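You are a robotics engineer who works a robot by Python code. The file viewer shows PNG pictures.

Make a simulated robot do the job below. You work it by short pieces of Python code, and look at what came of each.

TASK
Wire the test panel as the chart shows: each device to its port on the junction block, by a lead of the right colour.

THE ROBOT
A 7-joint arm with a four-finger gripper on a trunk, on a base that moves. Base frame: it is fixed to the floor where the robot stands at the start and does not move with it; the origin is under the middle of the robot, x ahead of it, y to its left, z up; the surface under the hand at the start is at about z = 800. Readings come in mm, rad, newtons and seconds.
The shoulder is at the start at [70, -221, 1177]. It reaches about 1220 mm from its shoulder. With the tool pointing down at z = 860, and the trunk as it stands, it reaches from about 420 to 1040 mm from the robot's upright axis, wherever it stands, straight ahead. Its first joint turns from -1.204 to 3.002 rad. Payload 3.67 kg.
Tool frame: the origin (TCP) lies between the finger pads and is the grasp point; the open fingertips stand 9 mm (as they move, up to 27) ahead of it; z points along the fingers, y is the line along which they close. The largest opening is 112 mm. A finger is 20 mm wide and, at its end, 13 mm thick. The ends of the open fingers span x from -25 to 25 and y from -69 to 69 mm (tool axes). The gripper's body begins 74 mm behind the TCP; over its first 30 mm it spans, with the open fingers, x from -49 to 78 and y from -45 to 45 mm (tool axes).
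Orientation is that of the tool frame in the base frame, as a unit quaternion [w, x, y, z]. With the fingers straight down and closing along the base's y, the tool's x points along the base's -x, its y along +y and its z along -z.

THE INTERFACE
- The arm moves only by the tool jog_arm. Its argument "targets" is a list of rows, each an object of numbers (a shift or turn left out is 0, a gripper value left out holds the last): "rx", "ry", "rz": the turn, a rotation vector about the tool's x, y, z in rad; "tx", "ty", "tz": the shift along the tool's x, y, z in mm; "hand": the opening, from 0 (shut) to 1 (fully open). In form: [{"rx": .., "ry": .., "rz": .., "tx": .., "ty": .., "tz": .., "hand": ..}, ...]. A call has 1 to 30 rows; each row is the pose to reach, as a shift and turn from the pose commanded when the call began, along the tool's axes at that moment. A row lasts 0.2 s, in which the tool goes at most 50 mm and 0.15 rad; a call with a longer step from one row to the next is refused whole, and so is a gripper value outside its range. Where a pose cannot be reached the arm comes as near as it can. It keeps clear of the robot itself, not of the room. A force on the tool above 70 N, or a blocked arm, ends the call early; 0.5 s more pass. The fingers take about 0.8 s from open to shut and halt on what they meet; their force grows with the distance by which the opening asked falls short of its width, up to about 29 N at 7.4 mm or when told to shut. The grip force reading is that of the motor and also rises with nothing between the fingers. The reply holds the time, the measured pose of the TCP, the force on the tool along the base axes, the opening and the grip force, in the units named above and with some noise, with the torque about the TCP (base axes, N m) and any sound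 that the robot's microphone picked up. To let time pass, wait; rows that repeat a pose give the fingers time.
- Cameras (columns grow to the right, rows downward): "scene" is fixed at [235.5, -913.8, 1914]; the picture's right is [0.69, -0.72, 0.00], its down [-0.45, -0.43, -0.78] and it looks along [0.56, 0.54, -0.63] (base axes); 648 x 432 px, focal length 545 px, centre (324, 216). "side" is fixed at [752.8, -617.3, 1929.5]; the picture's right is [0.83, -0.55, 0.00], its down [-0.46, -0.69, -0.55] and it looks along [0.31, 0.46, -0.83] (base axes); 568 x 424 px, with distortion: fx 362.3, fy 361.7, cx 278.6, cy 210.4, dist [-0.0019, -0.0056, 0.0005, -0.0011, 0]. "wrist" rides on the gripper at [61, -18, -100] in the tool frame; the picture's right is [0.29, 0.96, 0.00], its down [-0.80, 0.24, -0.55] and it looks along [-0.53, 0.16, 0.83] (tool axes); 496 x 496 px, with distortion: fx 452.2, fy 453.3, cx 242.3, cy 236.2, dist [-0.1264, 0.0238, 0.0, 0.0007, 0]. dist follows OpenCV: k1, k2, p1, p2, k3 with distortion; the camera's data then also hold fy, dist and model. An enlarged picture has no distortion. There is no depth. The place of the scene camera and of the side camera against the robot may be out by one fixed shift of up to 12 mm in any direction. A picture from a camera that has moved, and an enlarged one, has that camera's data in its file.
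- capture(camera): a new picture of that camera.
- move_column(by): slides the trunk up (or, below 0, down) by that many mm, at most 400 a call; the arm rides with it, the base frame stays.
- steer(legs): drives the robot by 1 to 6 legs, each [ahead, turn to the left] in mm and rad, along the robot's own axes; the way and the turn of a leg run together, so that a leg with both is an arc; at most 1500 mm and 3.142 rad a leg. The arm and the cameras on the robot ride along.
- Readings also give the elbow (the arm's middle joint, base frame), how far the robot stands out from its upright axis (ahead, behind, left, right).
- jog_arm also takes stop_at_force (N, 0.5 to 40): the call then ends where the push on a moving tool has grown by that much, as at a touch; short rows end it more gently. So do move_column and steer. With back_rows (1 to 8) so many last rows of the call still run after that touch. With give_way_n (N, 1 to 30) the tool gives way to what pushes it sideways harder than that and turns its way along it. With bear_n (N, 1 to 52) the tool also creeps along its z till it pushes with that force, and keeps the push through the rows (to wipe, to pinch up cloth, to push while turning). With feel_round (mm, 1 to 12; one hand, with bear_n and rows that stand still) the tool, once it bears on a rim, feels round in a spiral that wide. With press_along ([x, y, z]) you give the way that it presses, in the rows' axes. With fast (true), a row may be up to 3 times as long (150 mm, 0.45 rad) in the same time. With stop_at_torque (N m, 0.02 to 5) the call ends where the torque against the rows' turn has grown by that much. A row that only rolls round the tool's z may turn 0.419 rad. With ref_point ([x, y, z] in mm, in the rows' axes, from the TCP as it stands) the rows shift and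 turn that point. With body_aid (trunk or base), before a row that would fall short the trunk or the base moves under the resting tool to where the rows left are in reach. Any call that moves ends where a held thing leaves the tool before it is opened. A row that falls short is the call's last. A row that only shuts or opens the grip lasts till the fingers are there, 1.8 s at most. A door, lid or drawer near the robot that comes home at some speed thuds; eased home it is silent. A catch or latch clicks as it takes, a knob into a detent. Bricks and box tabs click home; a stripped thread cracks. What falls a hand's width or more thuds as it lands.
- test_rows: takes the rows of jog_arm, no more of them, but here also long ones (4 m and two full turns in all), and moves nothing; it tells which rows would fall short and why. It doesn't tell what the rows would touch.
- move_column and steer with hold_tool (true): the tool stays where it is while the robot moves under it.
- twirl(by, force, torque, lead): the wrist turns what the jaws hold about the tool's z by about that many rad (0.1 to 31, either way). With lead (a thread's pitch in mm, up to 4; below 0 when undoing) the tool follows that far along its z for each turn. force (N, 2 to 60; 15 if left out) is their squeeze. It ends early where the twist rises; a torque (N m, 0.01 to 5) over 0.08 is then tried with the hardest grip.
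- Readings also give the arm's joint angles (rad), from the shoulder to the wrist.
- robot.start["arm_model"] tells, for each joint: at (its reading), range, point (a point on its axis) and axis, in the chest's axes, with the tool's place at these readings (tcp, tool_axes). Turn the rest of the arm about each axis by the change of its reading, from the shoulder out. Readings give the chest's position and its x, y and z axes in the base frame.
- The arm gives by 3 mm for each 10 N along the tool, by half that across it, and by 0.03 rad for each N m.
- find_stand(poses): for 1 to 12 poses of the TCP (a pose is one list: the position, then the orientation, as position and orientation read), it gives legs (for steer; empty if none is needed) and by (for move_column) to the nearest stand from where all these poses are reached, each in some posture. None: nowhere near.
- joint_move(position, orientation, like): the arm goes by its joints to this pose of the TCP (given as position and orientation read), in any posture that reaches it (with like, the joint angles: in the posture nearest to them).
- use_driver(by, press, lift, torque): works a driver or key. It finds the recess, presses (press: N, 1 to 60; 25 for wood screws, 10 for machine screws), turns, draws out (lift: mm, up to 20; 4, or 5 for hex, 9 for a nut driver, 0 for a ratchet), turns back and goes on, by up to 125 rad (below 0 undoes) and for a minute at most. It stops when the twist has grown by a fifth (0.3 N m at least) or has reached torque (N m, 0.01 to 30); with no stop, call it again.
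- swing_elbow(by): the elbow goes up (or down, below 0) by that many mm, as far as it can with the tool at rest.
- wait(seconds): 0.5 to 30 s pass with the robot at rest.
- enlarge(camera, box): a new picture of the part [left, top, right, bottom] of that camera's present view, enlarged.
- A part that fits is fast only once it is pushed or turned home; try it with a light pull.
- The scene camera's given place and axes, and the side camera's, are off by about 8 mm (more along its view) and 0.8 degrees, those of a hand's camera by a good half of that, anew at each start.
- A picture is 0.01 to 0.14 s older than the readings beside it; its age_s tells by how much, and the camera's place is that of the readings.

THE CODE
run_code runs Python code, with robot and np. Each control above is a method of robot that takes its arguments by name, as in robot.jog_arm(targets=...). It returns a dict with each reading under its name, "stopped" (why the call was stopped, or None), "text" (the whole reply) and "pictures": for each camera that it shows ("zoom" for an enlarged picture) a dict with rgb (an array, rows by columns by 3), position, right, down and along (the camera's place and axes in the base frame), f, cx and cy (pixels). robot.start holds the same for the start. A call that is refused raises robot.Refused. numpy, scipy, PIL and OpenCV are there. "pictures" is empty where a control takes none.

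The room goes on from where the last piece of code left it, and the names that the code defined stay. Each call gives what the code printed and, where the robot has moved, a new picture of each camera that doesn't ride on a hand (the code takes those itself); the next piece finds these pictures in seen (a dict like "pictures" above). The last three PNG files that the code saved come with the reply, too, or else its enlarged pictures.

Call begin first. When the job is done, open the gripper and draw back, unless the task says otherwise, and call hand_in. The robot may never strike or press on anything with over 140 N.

Request:
begin()

```text
The code runs in /workdir/runs/start0.
time: 0.0
position: [629.2, 94.8, 1350.3]
orientation: [0.001, 0.0, 1.0, 0.0]
ft_force: [-0.3, 0.3, 0.1]
ft_torque: [0.01, 0.01, 0.02]
finger_gap: 111.9
grasp_force: 0.1
joint angles: [2.927, -0.161, 0.464, 1.588, 0.045, -1.29, 0.475]
elbow: [209.5, -124.1, 1670.5]
trunk travel left (down, up): [-625.0, 215.0]
robot x, y, heading: [-0.3, -2.9, -0.003]
stands out: [689.0, 280.0, 300.0, 300.0]
chest position: [0.0, -0.0, 1176.9]
chest axes: [[1.0, 0.0, -0.0001], [0.0, 1.0, 0.0001], [0.0001, -0.0001, 1.0]]
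at 0 s; pictures: scene, side
```

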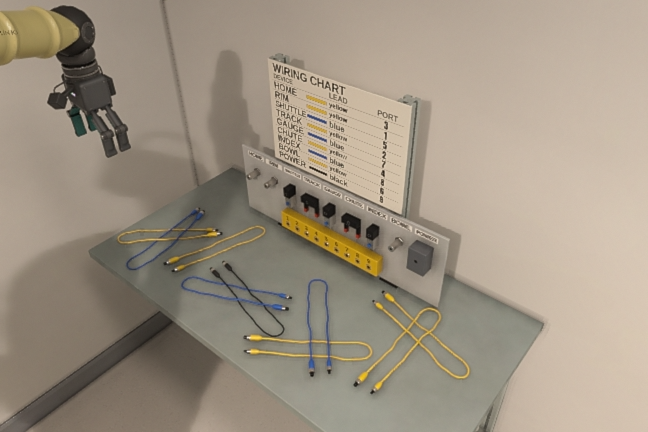

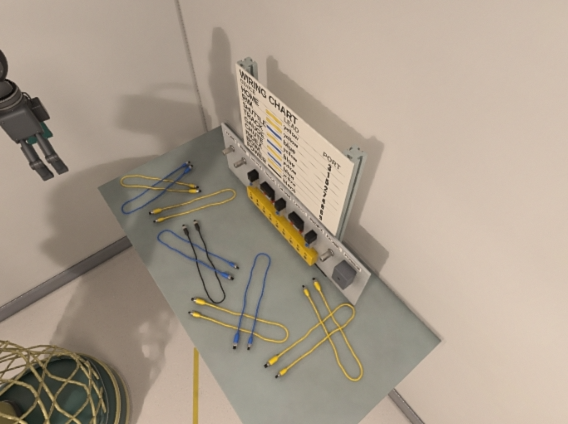

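```python
from PIL import Image
import cv2
print(robot.start.keys())
print(robot.start['arm_model'])
def save(p,name,scale=1):
    im=Image.fromarray(np.asarray(p['rgb']).astype(np.uint8))
    if scale!=1: im=im.resize((int(im.width*scale),int(im.height*scale)),Image.LANCZOS)
    im.save(name)
r=robot.enlarge(camera='scene',box=[255,50,425,220]); z1=r['pictures']['zoom']; save(z1,'a.png')
print({k:v for k,v in z1.items() if k!='rgb'}, z1['rgb'].shape)
r=robot.enlarge(camera='scene',box=[235,140,455,310]); z2=r['pictures']['zoom']; save(z2,'b.png')
r=robot.capture(camera='wrist'); w=r['pictures']['wrist']; save(w,'c.png')
print({k:v for k,v in w.items() if k!='rgb'})
print(r['text'])
```

```text
dict_keys(['stopped', 'text', 'time', 'position', 'orientation', 'ft_force', 'ft_torque', 'finger_gap', 'grasp_force', 'joint angles', 'elbow', 'trunk travel left (down, up)', 'robot x, y, heading', 'stands out', 'chest position', 'chest axes', 'pictures', 'arm_model'])
{'at': [2.92727, -0.16057, 0.46478, 1.58877, 0.04625, -1.2898, 0.47525], 'range': [[-1.15192, 2.96706], [-0.40143, 2.56563], [-2.56563, 2.56563], [0.03491, 2.51327], [-2.86234, 2.86234], [-2.00713, 2.00713], [-3.00197, 3.00197]], 'point': [[69.8, -136.0, 0.1], [69.8, -221.3, 0.1], [102.6, -196.4, 150.6], [210.3, -122.0, 492.2], [349.8, -48.3, 484.7], [628.6, 95.1, 394.2], [628.6, 95.1, 339.2]], 'axis': [[0.0, -1.0, 0.0001], [0.9772, 0.0, -0.2125], [0.2098, 0.16, 0.9646], [-0.4684, 0.8824, -0.0445], [0.8543, 0.4395, -0.2773], [0.4575, -0.8892, 0.0001], [0.0, -0.0001, -1.0]], 'slides': [False, False, False, False, False, False, False], 'tcp': [628.6, 95.1, 172.7], 'tool_axes': [[-1.0, 0.0, 0.0], [0.0, 1.0, -0.0001], [0.0, -0.0001, -1.0]]}
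{'position': array([ 235.5, -913.8, 1914. ]), 'right': array([ 0.6916, -0.7223,  0.    ]), 'down': array([-0.4516, -0.4324, -0.7804]), 'along': array([ 0.5637,  0.5397, -0.6253]), 'f': 1384.4, 'cx': 283.3, 'cy': 421.8, 'age_s': 0.078} (432, 648, 3)
{'position': array([ 568.5,   76.8, 1448.8]), 'right': array([-2.883e-01,  9.575e-01, -5.000e-04]), 'down': array([0.7973, 0.2404, 0.5536]), 'along': array([ 0.5301,  0.1592, -0.8328]), 'f': 452.2, 'cx': 242.3, 'cy': 236.2, 'fy': 453.3, 'dist': array([-0.1264,  0.0238,  0.    ,  0.0007,  0.    ]), 'model': 'radial', 'age_s': 0.041}
taken
at 0 s; pictures: a.png, b.png, c.png
```

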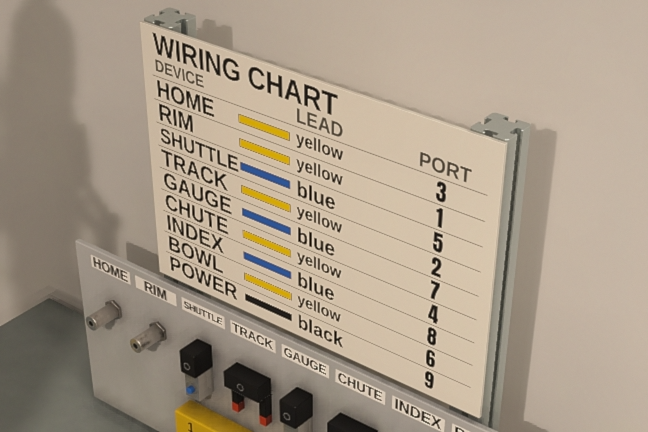

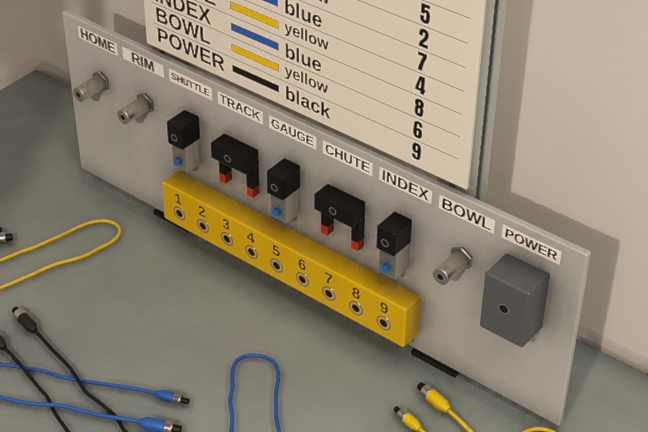

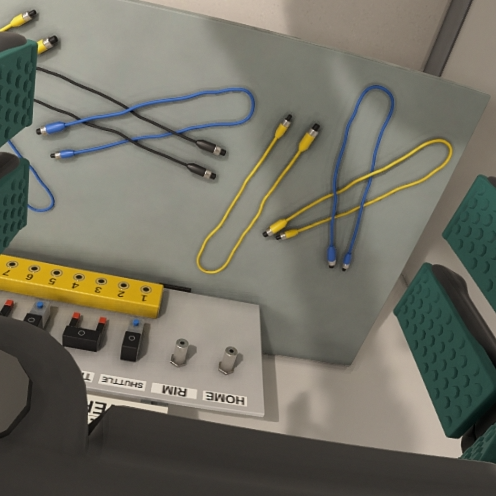

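```python
r=robot.enlarge(camera='wrist',box=[250,90,350,190]); save(r['pictures']['zoom'],'a.png',1.5)
r=robot.enlarge(camera='wrist',box=[90,260,260,430]); save(r['pictures']['zoom'],'b.png',1.5)
r=robot.enlarge(camera='wrist',box=[20,100,240,220]); save(r['pictures']['zoom'],'c.png',1.5)
print(r['pictures']['zoom']['rgb'].shape)
```

```text
(496, 496, 3)
at 0 s; pictures: a.png, b.png, c.png
```

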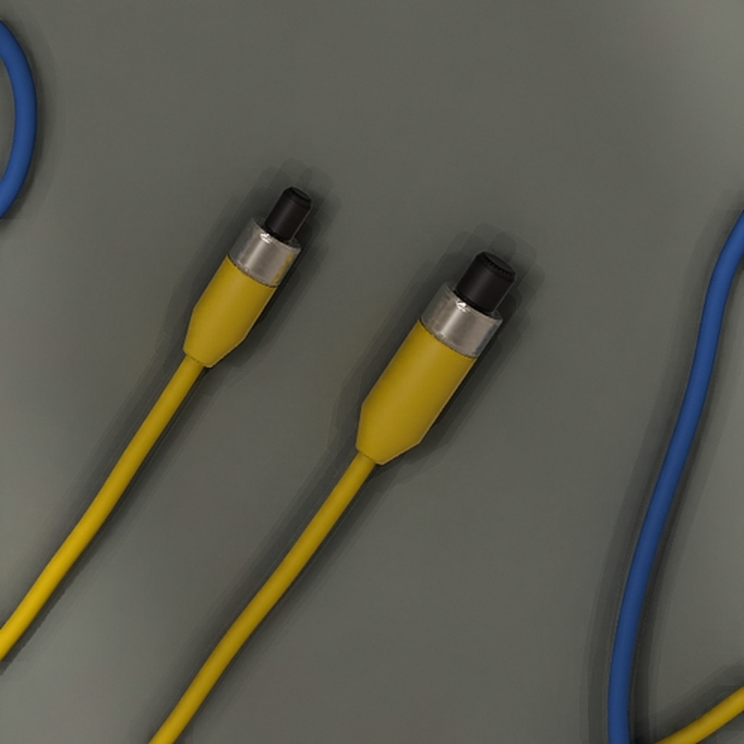

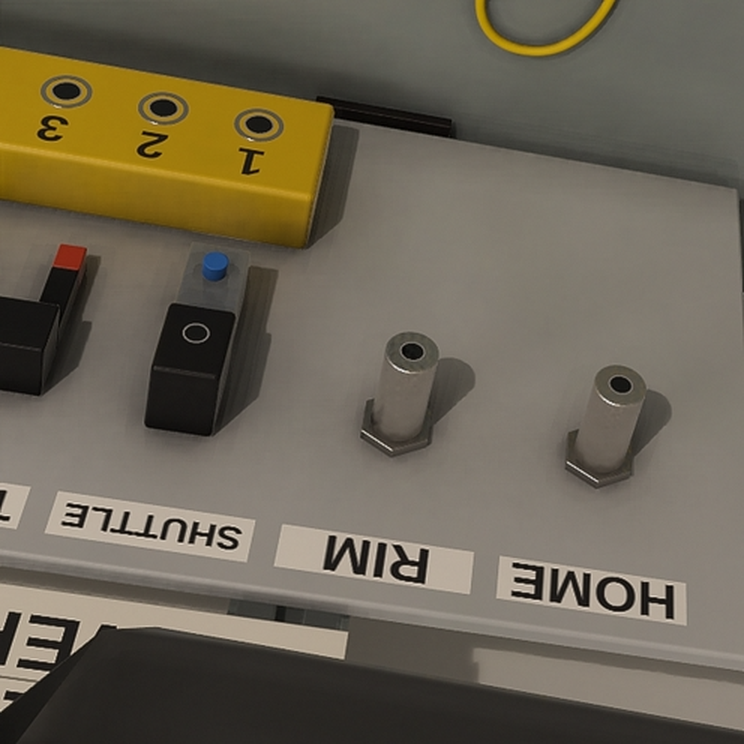

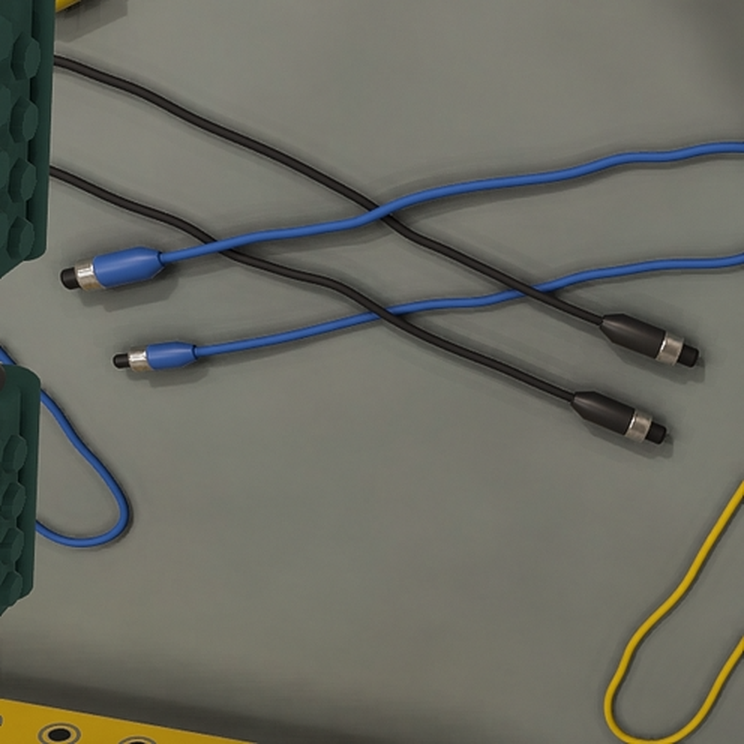

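```python
import time, pickle
from scipy.spatial.transform import Rotation as Rot
np.set_printoptions(precision=2,suppress=True,linewidth=160)
def q2R(q): return Rot.from_quat([q[1],q[2],q[3],q[0]]).as_matrix()
def R2q(R):
    q=Rot.from_matrix(R).as_quat(); return [float(q[3]),float(q[0]),float(q[1]),float(q[2])]
def ray(p,u,v):
    f=p['f']; fy=p.get('fy',f)
    if 'dist' in p and p['dist'] is not None:
        K=np.array([[f,0,p['cx']],[0,fy,p['cy']],[0,0,1.]])
        xy=cv2.undistortPoints(np.array([[[u,v]]],float),K,np.array(p['dist'],float))[0,0]
    else: xy=np.array([(u-p['cx'])/f,(v-p['cy'])/fy])
    d=xy[0]*np.array(p['right'])+xy[1]*np.array(p['down'])+np.array(p['along'])
    return np.array(p['position'],float), d/np.linalg.norm(d)
def proj(p,X):
    X=np.atleast_2d(X)-np.array(p['position'])
    x=X@p['right']/(X@p['along']); y=X@p['down']/(X@p['along'])
    if 'dist' in p and p['dist'] is not None:
        k1,k2,p1,p2,k3=p['dist']; r2=x*x+y*y; g=1+k1*r2+k2*r2*r2+k3*r2**3
        x,y=x*g+2*p1*x*y+p2*(r2+2*x*x), y*g+p1*(r2+2*y*y)+2*p2*x*y
    return np.stack([x*p['f']+p['cx'],y*p.get('fy',p['f'])+p['cy']],-1).squeeze()
def tri(rays):
    A=np.zeros((3,3));b=np.zeros(3)
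    for o,d in rays:
        M=np.eye(3)-np.outer(d,d);A+=M;b+=M@o
    X=np.linalg.solve(A,b)
    return X,[float(np.linalg.norm(np.cross(X-o,d))) for o,d in rays]
def onz(p,u,v,z):
    o,d=ray(p,u,v); return o+d*(z-o[2])/d[2]
sc=robot.start['pictures']['scene']; sd=robot.start['pictures']['side']
for n,a,b in [('p1',(179,213),(146,291)),('p7',(329,293),(12,264)),('home',(78,96),(229,353)),('rim',(122,119),(182,345)),('shut',(174,137),(134,340)),('cornerTL',(64,11),(264,418)),('cornerBL',(82,171),(260,303))]:
    print(n,tri([ray(z2,*a),ray(w,*b)]))
print(tri([ray(sc,164,264),ray(w,289,115)]))
print(tri([ray(sc,89,249),ray(w,490,94)]))
for uv in [(89,249),(240,166),(543,324)]: print(onz(sc,*uv,800))
```

```text
p1 (array([1099.44,   63.01,  849.35]), [6.642804010850202, 6.642804010850439])
p7 (array([1110.46, -169.1 ,  854.52]), [3.148160858688649, 3.148160858688238])
home (array([1076.02,  208.44,  967.31]), [9.463051939808949, 9.46305193980919])
rim (array([1082.4 ,  135.84,  965.5 ]), [9.172268645652203, 9.172268645652261])
shut (array([1098.03,   63.83,  964.86]), [6.950318171106984, 6.9503181711070505])
cornerTL (array([1115.59,  273.94, 1042.99]), [10.268099299527599, 10.268099299527476])
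cornerBL (array([1122.92,  280.5 ,  784.21]), [6.841837594445008, 6.841837594445012])
(array([741.69, 199.6 , 831.54]), [5.538990341364785, 5.538990341364776])
(array([640.04, 502.4 , 761.38]), [3.9291900294018203, 3.929190029401786])
[629.74 452.79 800.  ]
[1238.51  475.99  800.  ]
[1309.77 -680.1   800.  ]
at 0 s; pictures: none, as the robot has not moved
```

```python
S={'last':robot.start,'hand':1.0}
def upd(r):
    if 'position' in r: S['last']=r
    return r
def pose():
    r=S['last']; return np.array(r['position'],float), q2R(r['orientation'])
def brief(r=None):
    r=r or S['last']
    print('t',r['time'],'p',np.array(r['position']),'F',np.array(r['ft_force']),'T',np.array(r['ft_torque']),'gap',r['finger_gap'],'gf',r['grasp_force'],'stop',r['stopped'])
def mkrows(p0,R0,way,step=40,rstep=0.12,hand=None):
    rows=[]; pa,Ra=p0,R0
    for (p1,R1) in way:
        rv=Rot.from_matrix(Ra.T@R1).as_rotvec()
        n=max(1,int(np.ceil(np.linalg.norm(p1-pa)/step)),int(np.ceil(np.linalg.norm(rv)/rstep)))
        for i in range(1,n+1):
            p=pa+(p1-pa)*i/n; R=Ra@Rot.from_rotvec(rv*i/n).as_matrix()
            rows.append((p,R))
        pa,Ra=p1,R1
    return rows
def relrow(p0,R0,p,R,hand=None):
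    t=R0.T@(p-p0); rv=Rot.from_matrix(R0.T@R).as_rotvec()
    d=dict(tx=float(t[0]),ty=float(t[1]),tz=float(t[2]),rx=float(rv[0]),ry=float(rv[1]),rz=float(rv[2]))
    if hand is not None: d['hand']=float(hand)
    return d
def goto(p,R=None,hand=None,step=40,rstep=0.12,**kw):
    p0,R0=pose(); p=np.array(p,float)
    if R is None: R=R0
    rows=mkrows(p0,R0,[(p,R)],step,rstep)
    while rows:
        chunk,rows=rows[:30],rows[30:]
        r=upd(robot.jog_arm(targets=[relrow(p0,R0,a,b,hand) for a,b in chunk],**kw))
        if r['stopped']: print('STOP',r['stopped']); return r
        p0,R0=chunk[-1]
    return r
def grip(h,n=1):
    return upd(robot.jog_arm(targets=[{'hand':float(h)}]*n))
def cap(c='wrist'):
    r=robot.capture(camera=c); p=r['pictures'][c]; p['tp'],p['tR']=pose(); return p
def zoom(box,c='wrist'):
    r=robot.enlarge(camera=c,box=[int(b) for b in box]); p=r['pictures']['zoom']; p['tp'],p['tR']=pose(); return p
r=robot.capture(camera='wrist'); print(r.keys())
r=grip(0); print(r['text']); print(r.keys()); print(r['position'],r['orientation'])
w0=cap(); save(w0,'a.png',1.5)
save(zoom([20,40,170,170],'scene'),'b.png'); save(zoom([0,70,120,190],'side'),'c.png')
```

```text
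dict_keys(['stopped', 'text', 'taken', 'pictures'])
time: 0.9
position: [629.3, 94.4, 1350.0]
orientation: [0.0, 0.0, 1.0, 0.001]
ft_force: [0.3, 0.3, 1.1]
mean force: [0.2, -0.35, 0.19]
ft_torque: [0.03, -0.02, -0.02]
finger_gap: 0.0
grasp_force: 23.5
joint angles: [2.927, -0.161, 0.464, 1.59, 0.047, -1.29, 0.475]
elbow: [212.8, -124.4, 1667.6]
joints allow a turn about the tool's z of: [0.175, -4.363]
trunk travel left (down, up): [-625.0, 215.0]
robot x, y, heading: [-0.3, -2.9, -0.003]
stands out: [689.0, 280.0, 300.0, 300.0]
chest position: [0.0, -0.0, 1176.9]
chest axes: [[1.0, 0.0, -0.0001], [0.0, 1.0, 0.0001], [0.0001, -0.0001, 1.0]]
dict_keys(['stopped', 'text', 'time', 'position', 'orientation', 'ft_force', 'mean force', 'ft_torque', 'finger_gap', 'grasp_force', 'joint angles', 'elbow', "joints allow a turn about the tool's z of", 'trunk travel left (down, up)', 'robot x, y, heading', 'stands out', 'chest position', 'chest axes', 'pictures'])
[629.3, 94.4, 1350.0] [0.0, 0.0, 1.0, 0.001]
at 1 s; pictures: scene, side, a.png, b.png, c.png
```

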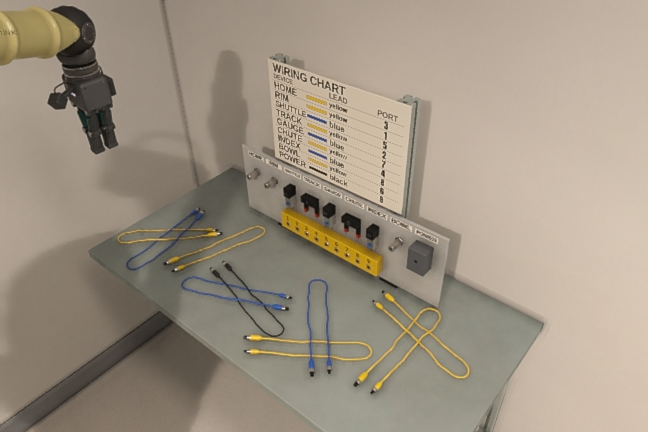

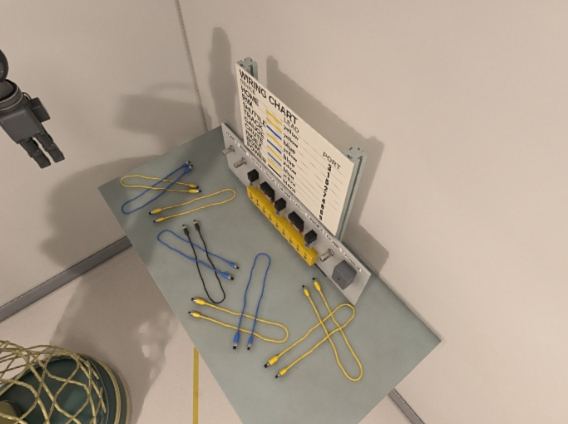

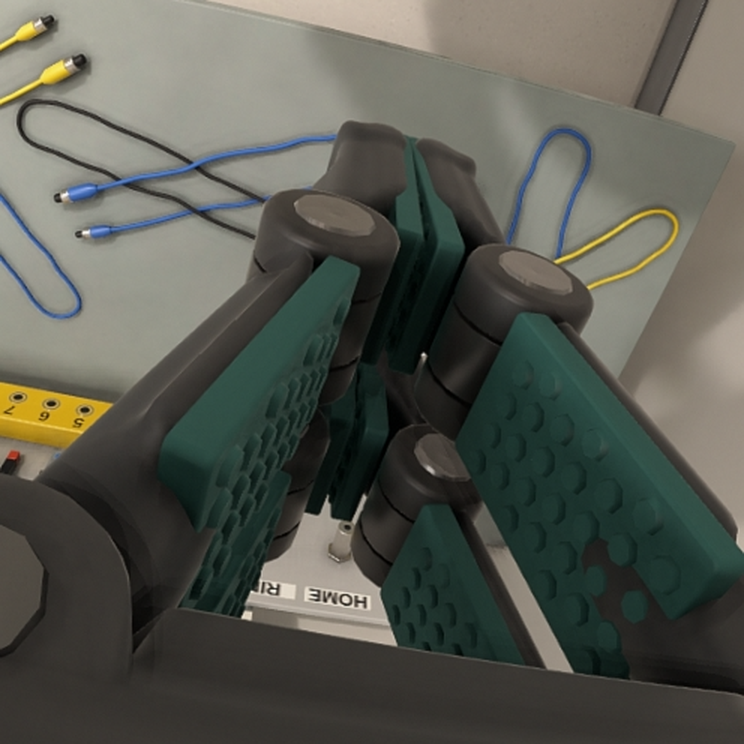

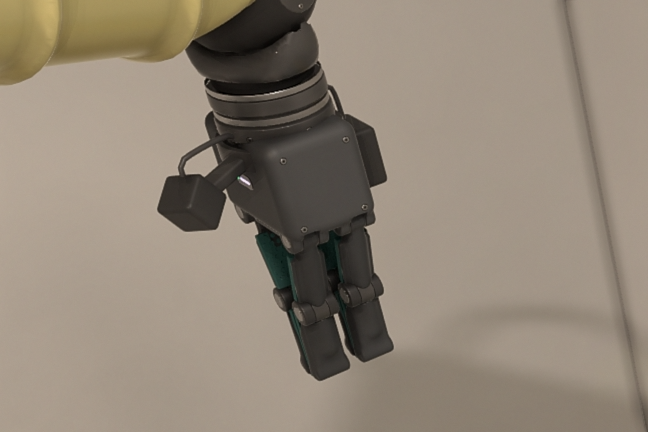

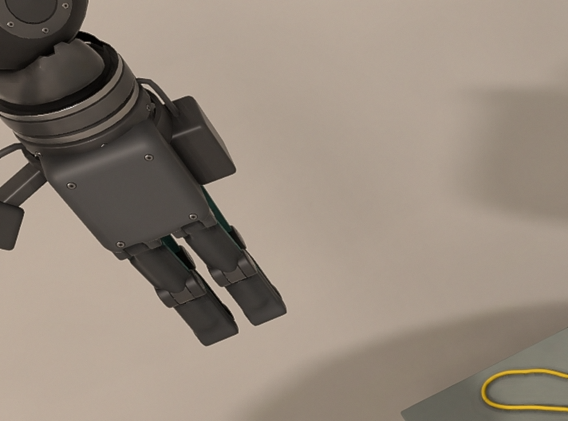

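```python
r=grip(1)
Rdown=np.array([[-1,0,0],[0,1,0],[0,0,-1.]])
def Ryaw(yaw,tilt=0):
    # yaw: direction (base, rad) that the tool's -x points to; tilt: lean back from that direction
    return Rot.from_euler('z',yaw).as_matrix()@Rot.from_euler('y',-tilt).as_matrix()@Rdown
print(Ryaw(0,0.3))
P=[[1060,60,870],[1060,-250,870],[1040,210,990],[1060,-380,990],[720,380,830],[720,-560,830],[1000,380,830],[1000,-560,830]]
print(robot.find_stand(poses=[list(map(float,p))+R2q(Ryaw(0,0.1)) for p in P]))
for uv in [(89,249),(160,305),(240,365),(325,428),(543,324),(240,166)]: print(onz(sc,*uv,800))
for uv in [(98,188),(165,300),(240,422),(441,341),(222,124)]: print(onz(sd,*uv,800))
```

```text
[[-0.96  0.    0.3 ]
 [ 0.    1.    0.  ]
 [-0.3   0.   -0.96]]
{'stopped': None, 'text': 'legs: [[0.0, 0.321], [237.2, 0.0], [0.0, -0.059]]\nby: 0.0', 'legs': [[0.0, 0.321], [237.2, 0.0], [0.0, -0.059]], 'by': 0.0, 'pictures': {}}
[629.74 452.79 800.  ]
[652.42 102.1  800.  ]
[ 678.52 -206.13  800.  ]
[ 702.26 -469.97  800.  ]
[1309.77 -680.1   800.  ]
[1238.51  475.99  800.  ]
[638.29 482.47 800.  ]
[671.56 -80.51 800.  ]
[ 700.99 -507.81  800.  ]
[1313.49 -660.9   800.  ]
[1212.08  528.85  800.  ]
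at 2 s; pictures: scene, side
```

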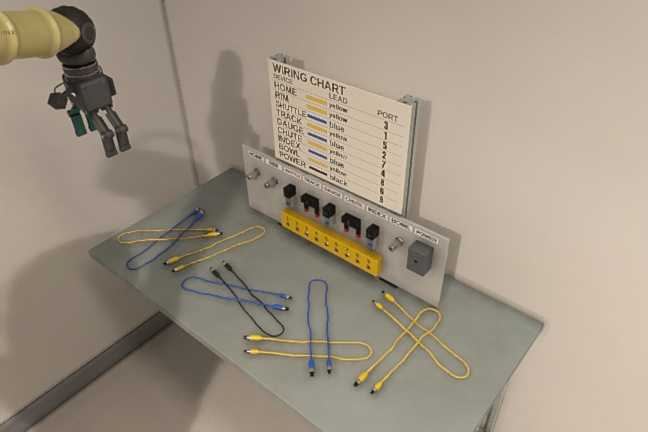

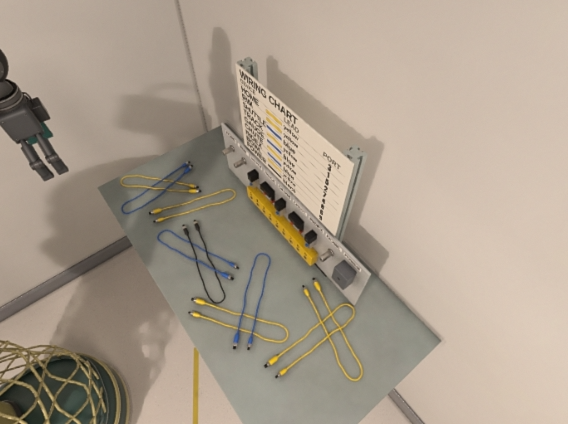

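```python
r=upd(robot.steer(legs=[[0,0.321],[237,0],[0,-0.1]])); print(r['text'])
def test(p,R):
    p0,R0=pose()
    r=robot.test_rows(targets=[relrow(p0,R0,np.array(p,float),R)])
    return r['text']
for p in P: print(p,test(p,Ryaw(0.06,0.1)))
```

```text
time: 6.1
position: [814.6, 307.0, 1349.7]
orientation: [-0.001, -0.11, 0.994, 0.001]
ft_force: [0.1, -0.5, -0.5]
ft_torque: [-0.01, -0.01, -0.01]
finger_gap: 112.0
grasp_force: 0.0
joint angles: [2.927, -0.161, 0.464, 1.588, 0.047, -1.292, 0.475]
elbow: [454.4, 4.4, 1669.8]
trunk travel left (down, up): [-625.0, 215.0]
robot x, y, heading: [220.3, 72.8, 0.222]
stands out: [690.0, 280.0, 300.0, 300.0]
chest position: [222.0, 75.6, 1176.4]
chest axes: [[0.9754, 0.2203, -0.0003], [-0.2203, 0.9754, -0.0001], [0.0003, 0.0002, 1.0]]
[1060, 60, 870] every row is in reach
[1060, -250, 870] every row is in reach
[1040, 210, 990] every row is in reach
[1060, -380, 990] every row is in reach
[720, 380, 830] every row is in reach
[720, -560, 830] every row is in reach
[1000, 380, 830] every row is in reach
[1000, -560, 830] every row is in reach
at 6 s; pictures: scene, side
```

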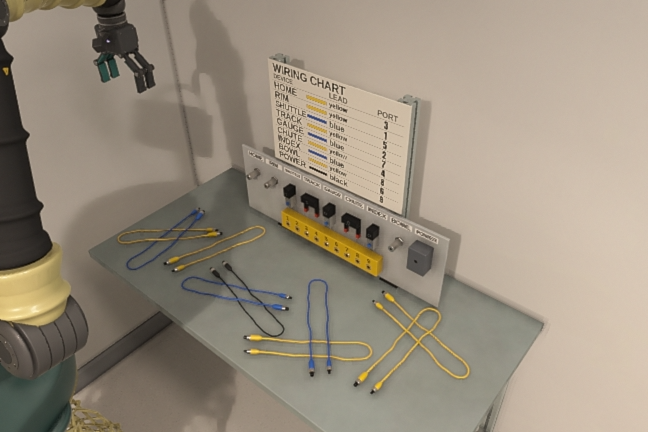

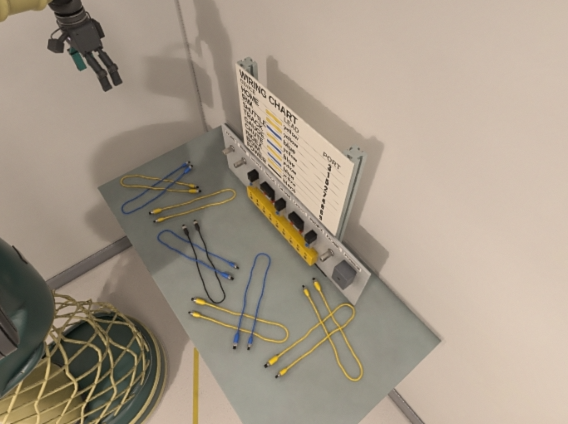

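```python
V=[]
goto([850,100,1200],Ryaw(0.06,0.2))
for p,yaw,tilt in [([860,60,1050],-0.1,0.5),([860,-90,1050],-0.1,0.5),([860,-280,1050],-0.1,0.5)]:
    r=goto(p,Ryaw(yaw,tilt)); upd(robot.wait(seconds=0.5)); brief(); print(S['last']['joint angles'],S['last']['orientation'])
    V.append(cap())
for i,v in enumerate(V): save(v,'abc'[i]+'.png',2)
```

```text
t 11.7 p [ 860.6   57.3 1049.2] F [ 0.1 -0.1 -0.1] T [-0.01  0.02 -0.01] gap 112.0 gf 0.1 stop None
[2.527, 0.548, 0.644, 2.328, -1.7, -0.97, 1.92] [0.246, 0.049, 0.968, -0.011]
t 13.6 p [ 859.5  -91.4 1049.7] F [-0.9  0.6  0.1] T [-0.01 -0.02  0.  ] gap 112.0 gf 0.1 stop None
[2.728, 0.857, 0.384, 2.421, -1.796, -0.993, 1.682] [0.249, 0.05, 0.967, -0.014]
t 16.5 p [ 860.6 -279.2 1050.9] F [-0.5  0.9 -0.6] T [-0.02 -0.01 -0.02] gap 112.0 gf 0.1 stop None
[2.845, 1.728, 0.548, 2.374, -1.937, -1.592, 1.005] [0.249, 0.05, 0.967, -0.014]
at 16 s; pictures: scene, side, a.png, b.png, c.png
```

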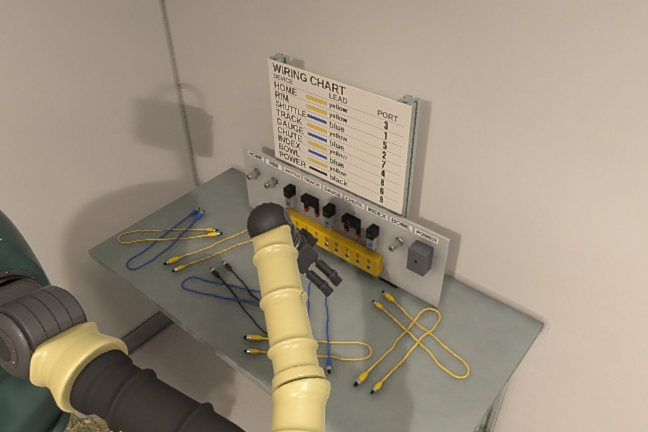

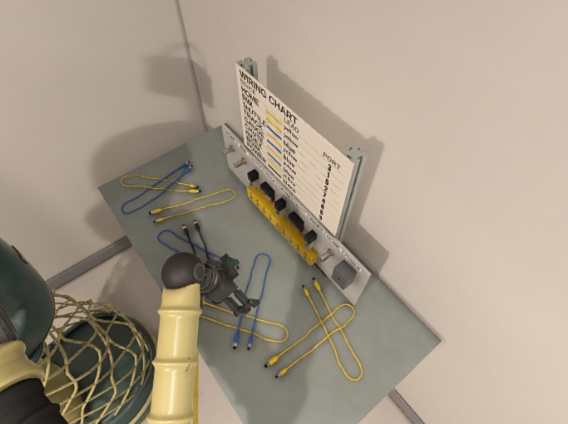

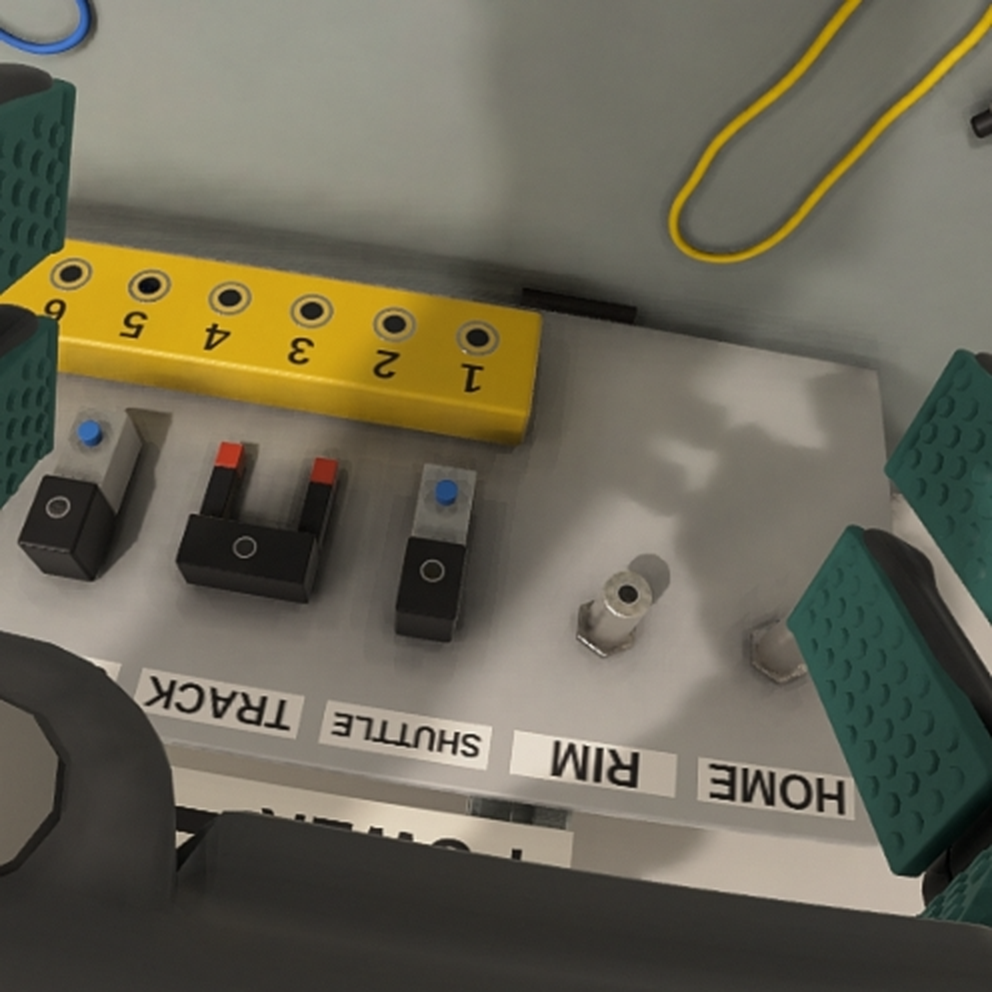

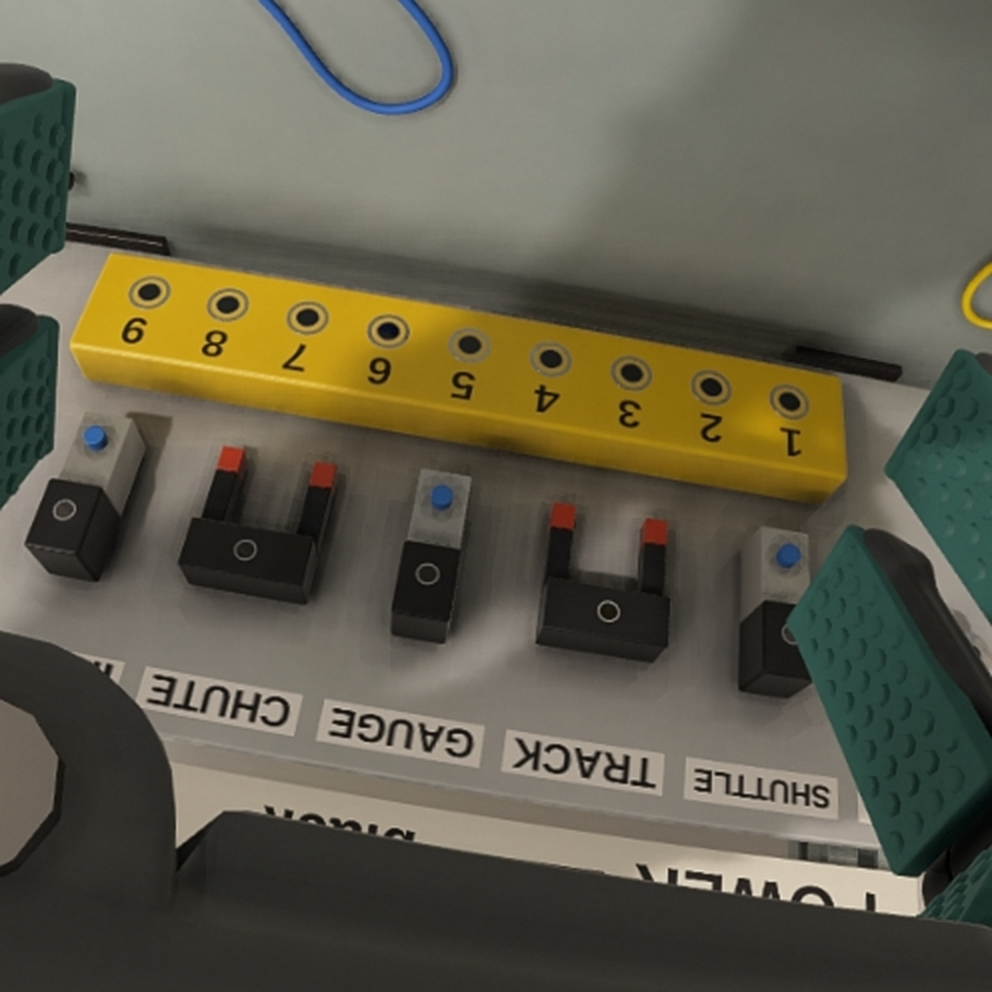

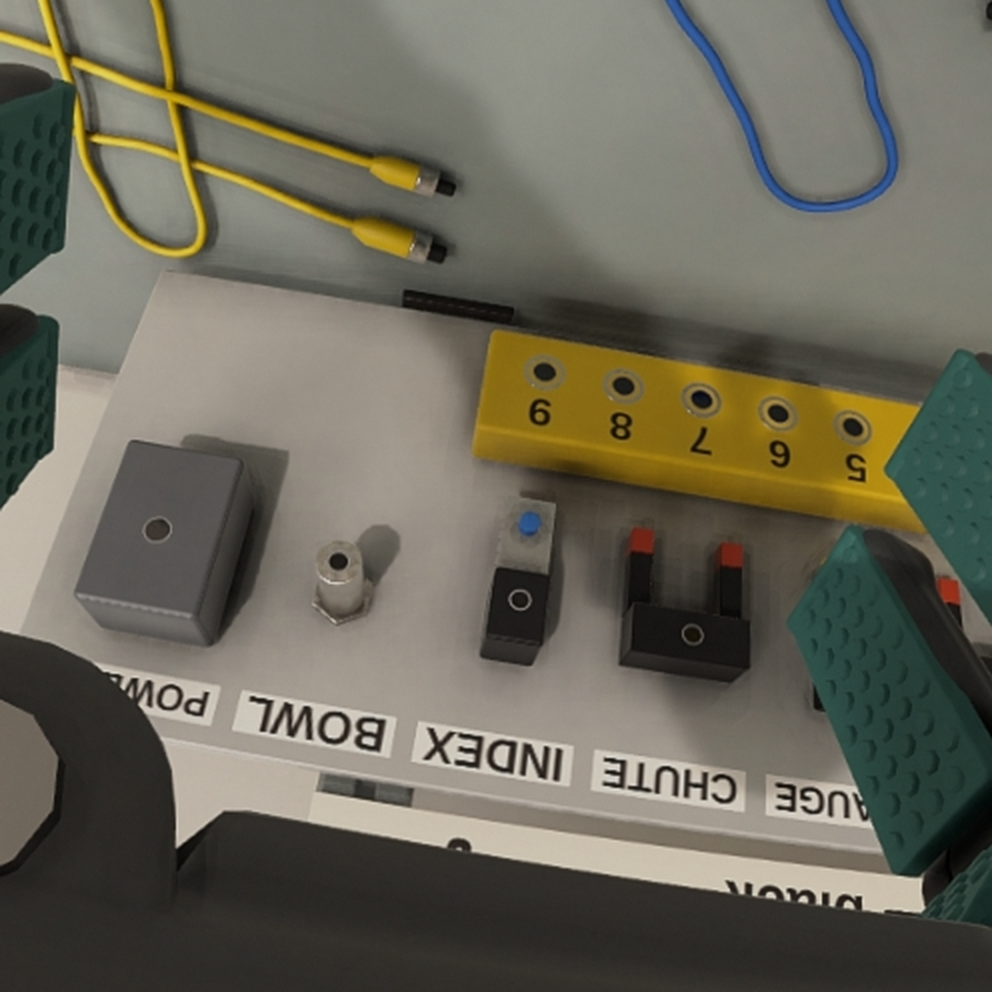

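```python
print(S['last']['elbow'])
man={0:{'1':(478,337),'2':(394,324),'3':(311,311),'4':(230,298),'5':(150,286),'6':(71,273),'RIM':(627,594),'SHUTTLE':(432,570),'TRACK':(245,546),'GAUGE':(58,507)},
1:{'1':(790,402),'2':(711,387),'3':(631,373),'4':(550,359),'5':(469,345),'6':(388,331),'7':(308,317),'8':(228,304),'9':(149,292),'TRACK':(608,611),'GAUGE':(427,574),'CHUTE':(245,550),'INDEX':(64,510)},
2:{'5':(852,427),'6':(777,413),'7':(701,399),'8':(623,386),'9':(544,372),'CHUTE':(692,634),'INDEX':(520,599),'BOWL':(339,561),'POWER':(156,529)}}
SK={}
for n in set(sum([list(m) for m in man.values()],[])):
    rs=[ray(V[i],(m[n][0]+.5)/2-.5,(m[n][1]+.5)/2-.5) for i,m in man.items() if n in m]
    if len(rs)>1: SK[n],e=tri(rs)
for n in sorted(SK): print(n,SK[n])
for v in V:
    print(v['tR'].T@(v['position']-v['tp']), v['tR'].T@v['along'], v['position'])
for p,yaw,tilt in [([930,-330,1020],0.35,0.55),([940,-230,960],-0.5,0.6),([930,-60,950],-0.1,0.7),([960,-100,1080],0.4,0.2),([930,80,1020],-0.6,0.5),([900,170,1020],0.0,0.6),([900,60,1060],0.5,0.5)]:
    r=goto(p,Ryaw(yaw,tilt)); upd(robot.wait(seconds=0.5)); brief(); print(S['last']['joint angles'],S['last']['elbow'])
    V.append(cap())
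def sheet(ims,name,cols=3,scale=1):
    ims=[np.asarray(i['rgb'] if isinstance(i,dict) else i).astype(np.uint8) for i in ims]
    h=max(i.shape[0] for i in ims); w=max(i.shape[1] for i in ims); rows=(len(ims)+cols-1)//cols
    o=np.zeros((rows*h,cols*w,3),np.uint8)
    for k,i in enumerate(ims): o[k//cols*h:k//cols*h+i.shape[0],k%cols*w:k%cols*w+i.shape[1]]=i
    save({'rgb':o},name,scale)
sheet(V[3:],'a.png',3)
```

```text
[464.5, -628.7, 1109.8]
1 [1080.63   62.83  865.78]
2 [1083.46   25.32  865.55]
3 [1086.06  -12.02  865.62]
4 [1089.49  -49.27  864.88]
5 [1096.16  -87.56  861.71]
6 [1098.3  -125.58  861.61]
7 [1104.16 -162.54  858.33]
8 [1106.49 -200.88  858.67]
9 [1108.72 -239.34  858.95]
CHUTE [1109.25 -161.14  975.07]
GAUGE [1088.64  -86.39  978.62]
INDEX [1106.05 -237.07  975.03]
TRACK [1091.52  -12.2   978.29]
[ 60.16 -18.68 -99.2 ] [-0.53  0.16  0.83] [ 759.    48.6 1107.6]
[ 61.05 -16.55 -99.77] [-0.53  0.16  0.83] [ 756.7  -97.2 1107.6]
[ 62.19 -19.27 -99.82] [-0.53  0.16  0.83] [ 756.5 -287.6 1108.3]
t 18.9 p [ 929.7 -328.5 1017.1] F [0.9 0.  0.2] T [ 0.02  0.03 -0.05] gap 112.0 gf 0.0 stop None
[2.576, 1.765, 0.752, 2.149, -1.782, -1.288, 0.33] [436.0, -632.1, 1094.6]
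t 22.0 p [ 941.3 -229.7  960.6] F [ 0.6  0.3 -0.7] T [ 0.   -0.01  0.  ] gap 112.0 gf 0.0 stop None
[2.311, 1.246, 0.634, 2.258, -2.162, -1.347, 1.789] [598.3, -566.2, 1286.2]
t 24.1 p [927.7 -57.5 952.7] F [ 0.8 -0.6 -0.7] T [ 0.01 -0.04  0.02] gap 112.0 gf 0.2 stop None
[2.169, 0.953, 0.714, 2.34, -2.318, -1.204, 1.881] [702.0, -466.8, 1342.4]
t 26.2 p [ 961.4 -101.5 1079. ] F [ 0.3 -0.1 -0.3] T [-0.02 -0.04  0.  ] gap 112.0 gf 0.1 stop None
[2.412, 1.03, 0.764, 2.028, -1.36, -1.203, 0.653] [640.9, -500.7, 1384.6]
t 29.0 p [ 928.8   79.9 1019.5] F [-0.2 -0.1  0.3] T [0.02 0.   0.01] gap 112.0 gf 0.0 stop None
[2.286, 0.476, 0.775, 2.082, -1.606, -1.236, 2.248] [753.4, -254.5, 1476.4]
t 31.9 p [ 899.6  170.4 1017.9] F [-0.4  0.6  0.4] T [-0.03 -0.04  0.04] gap 112.0 gf 0.1 stop None
[2.274, 0.415, 0.827, 2.187, -1.892, -1.07, 2.011] [756.8, -222.3, 1477.7]
t 34.6 p [ 901.3   56.1 1061.4] F [-1.3  0.7  0.2] T [ 0.01 -0.02  0.  ] gap 112.0 gf 0.1 stop None
[2.445, 0.782, 0.702, 2.262, -1.7, -0.819, 1.145] [679.4, -406.5, 1463.6]
at 35 s; pictures: scene, side, a.png
```

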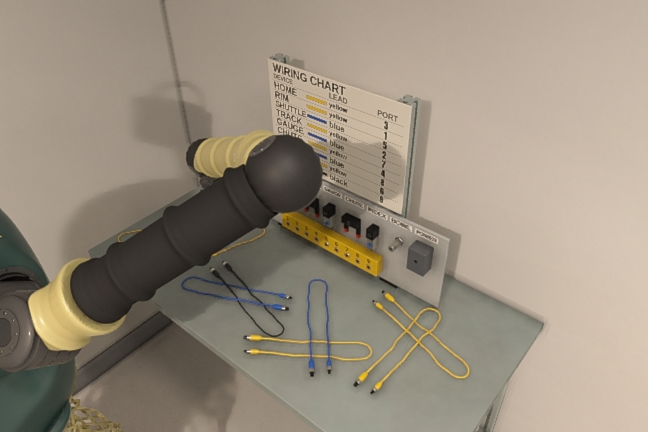

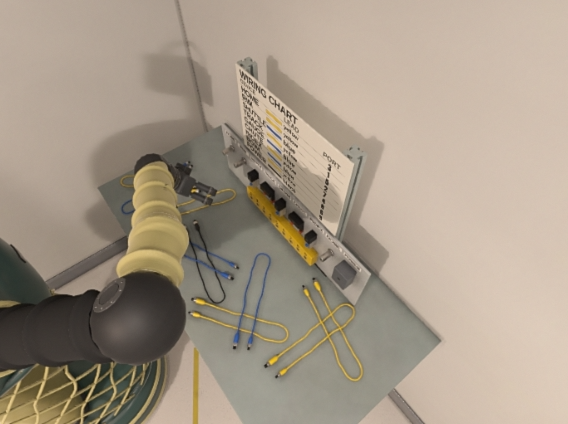

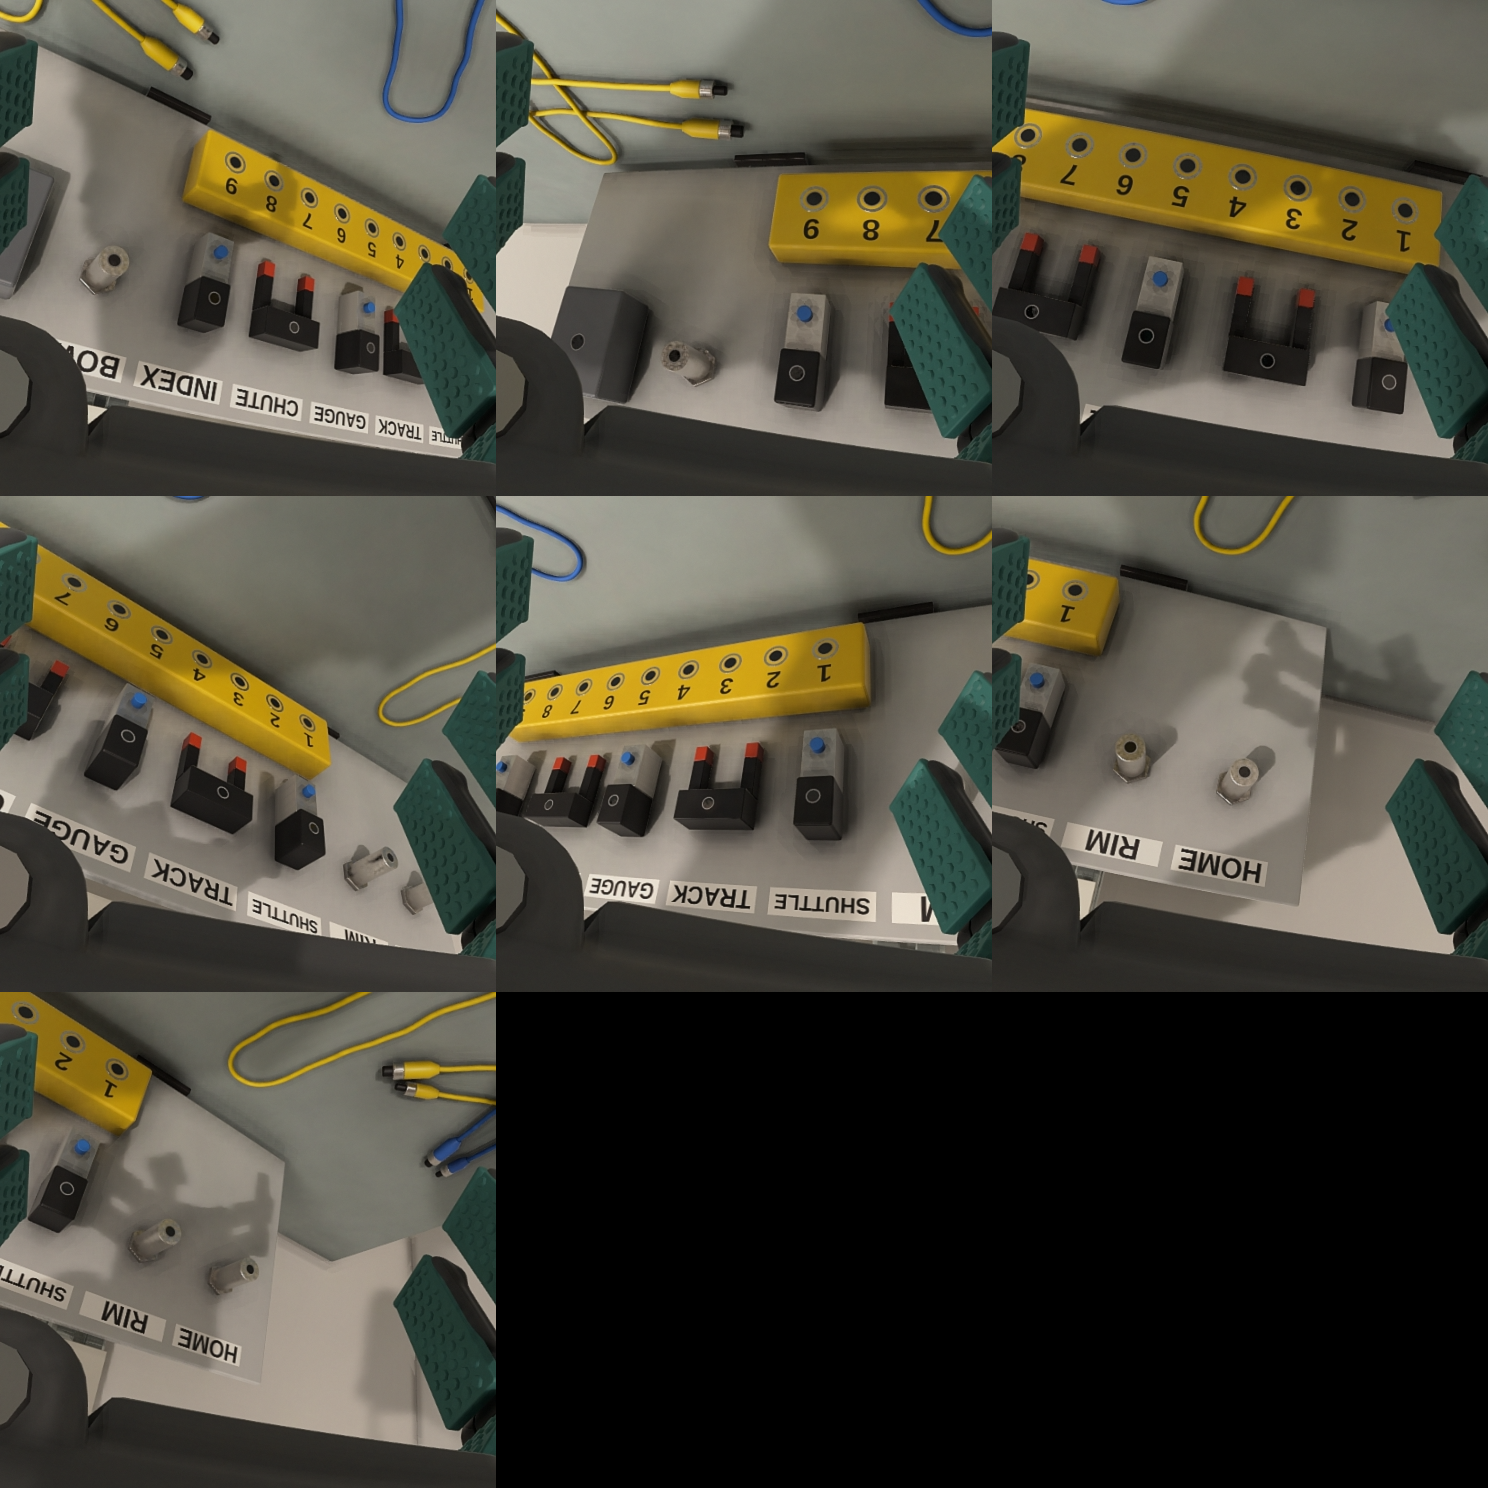

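```python
A=[];B=[]
for i in range(8):
    r=upd(robot.wait(seconds=0.5)); A.append(list(r['position'])+list(np.array(r['orientation'])*1000)+list(r['chest position'])+list(r['robot x, y, heading']))
    c=cap(); B.append(list(c['position'])+list(c['along']*1000))
print(np.array(A)); print(np.array(B))
for i in range(4):
    c=cap(); print(c['position'],c['along']*1000)
c=zoom([100,100,200,200]); print({k:v for k,v in c.items() if k!='rgb'})
```

```text
[[ 901.3    56.1  1061.4   238.   -238.    940.     62.    221.2    74.6  1184.4   220.3    72.7     0.22]
 [ 901.3    56.1  1061.4   238.   -238.    940.     62.    221.2    74.7  1184.4   220.3    72.7     0.22]
 [ 901.3    56.1  1061.4   238.   -238.    940.     62.    221.2    74.7  1184.4   220.3    72.7     0.22]
 [ 901.3    56.1  1061.4   238.   -238.    940.     62.    221.2    74.7  1184.4   220.3    72.7     0.22]
 [ 901.3    56.1  1061.4   238.   -238.    940.     62.    221.2    74.7  1184.4   220.3    72.7     0.22]
 [ 901.3    56.1  1061.4   238.   -238.    940.     62.    221.2    74.7  1184.4   220.3    72.7     0.22]
 [ 901.3    56.1  1061.4   238.   -238.    940.     62.    221.2    74.7  1184.4   220.3    72.7     0.22]
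 [ 901.3    56.1  1061.4   238.   -238.    940.     62.    221.2    74.7  1184.4   220.3    72.7     0.22]]
[[ 822.5   -7.2 1119.5  682.4  552.7 -478.5]
 [ 822.4   -7.2 1119.5  682.4  552.6 -478.5]
 [ 822.4   -7.2 1119.5  682.4  552.7 -478.4]
 [ 822.4   -7.2 1119.5  682.4  552.7 -478.5]
 [ 822.4   -7.2 1119.5  682.4  552.7 -478.5]
 [ 822.4   -7.2 1119.5  682.4  552.7 -478.4]
 [ 822.4   -7.2 1119.5  682.4  552.6 -478.5]
 [ 822.4   -7.2 1119.5  682.4  552.7 -478.4]]
[ 822.4   -7.2 1119.5] [ 682.4  552.7 -478.4]
[ 822.4   -7.2 1119.5] [ 682.4  552.7 -478.4]
[ 822.4   -7.2 1119.5] [ 682.4  552.7 -478.4]
[ 822.4   -7.2 1119.5] [ 682.4  552.7 -478.4]
{'position': array([ 822.4,   -7.2, 1119.5]), 'right': array([-0.68,  0.72, -0.14]), 'down': array([0.27, 0.42, 0.87]), 'along': array([ 0.68,  0.55, -0.48]), 'f': 2165.3, 'cx': 698.7, 'cy': 667.9, 'age_s': 0.047, 'tp': array([ 901.3,   56.1, 1061.4]), 'tR': array([[-0.77, -0.48,  0.42],
       [-0.42,  0.88,  0.23],
       [-0.48,  0.  , -0.88]])}
at 39 s; pictures: scene, side, 080_zoom.png
```

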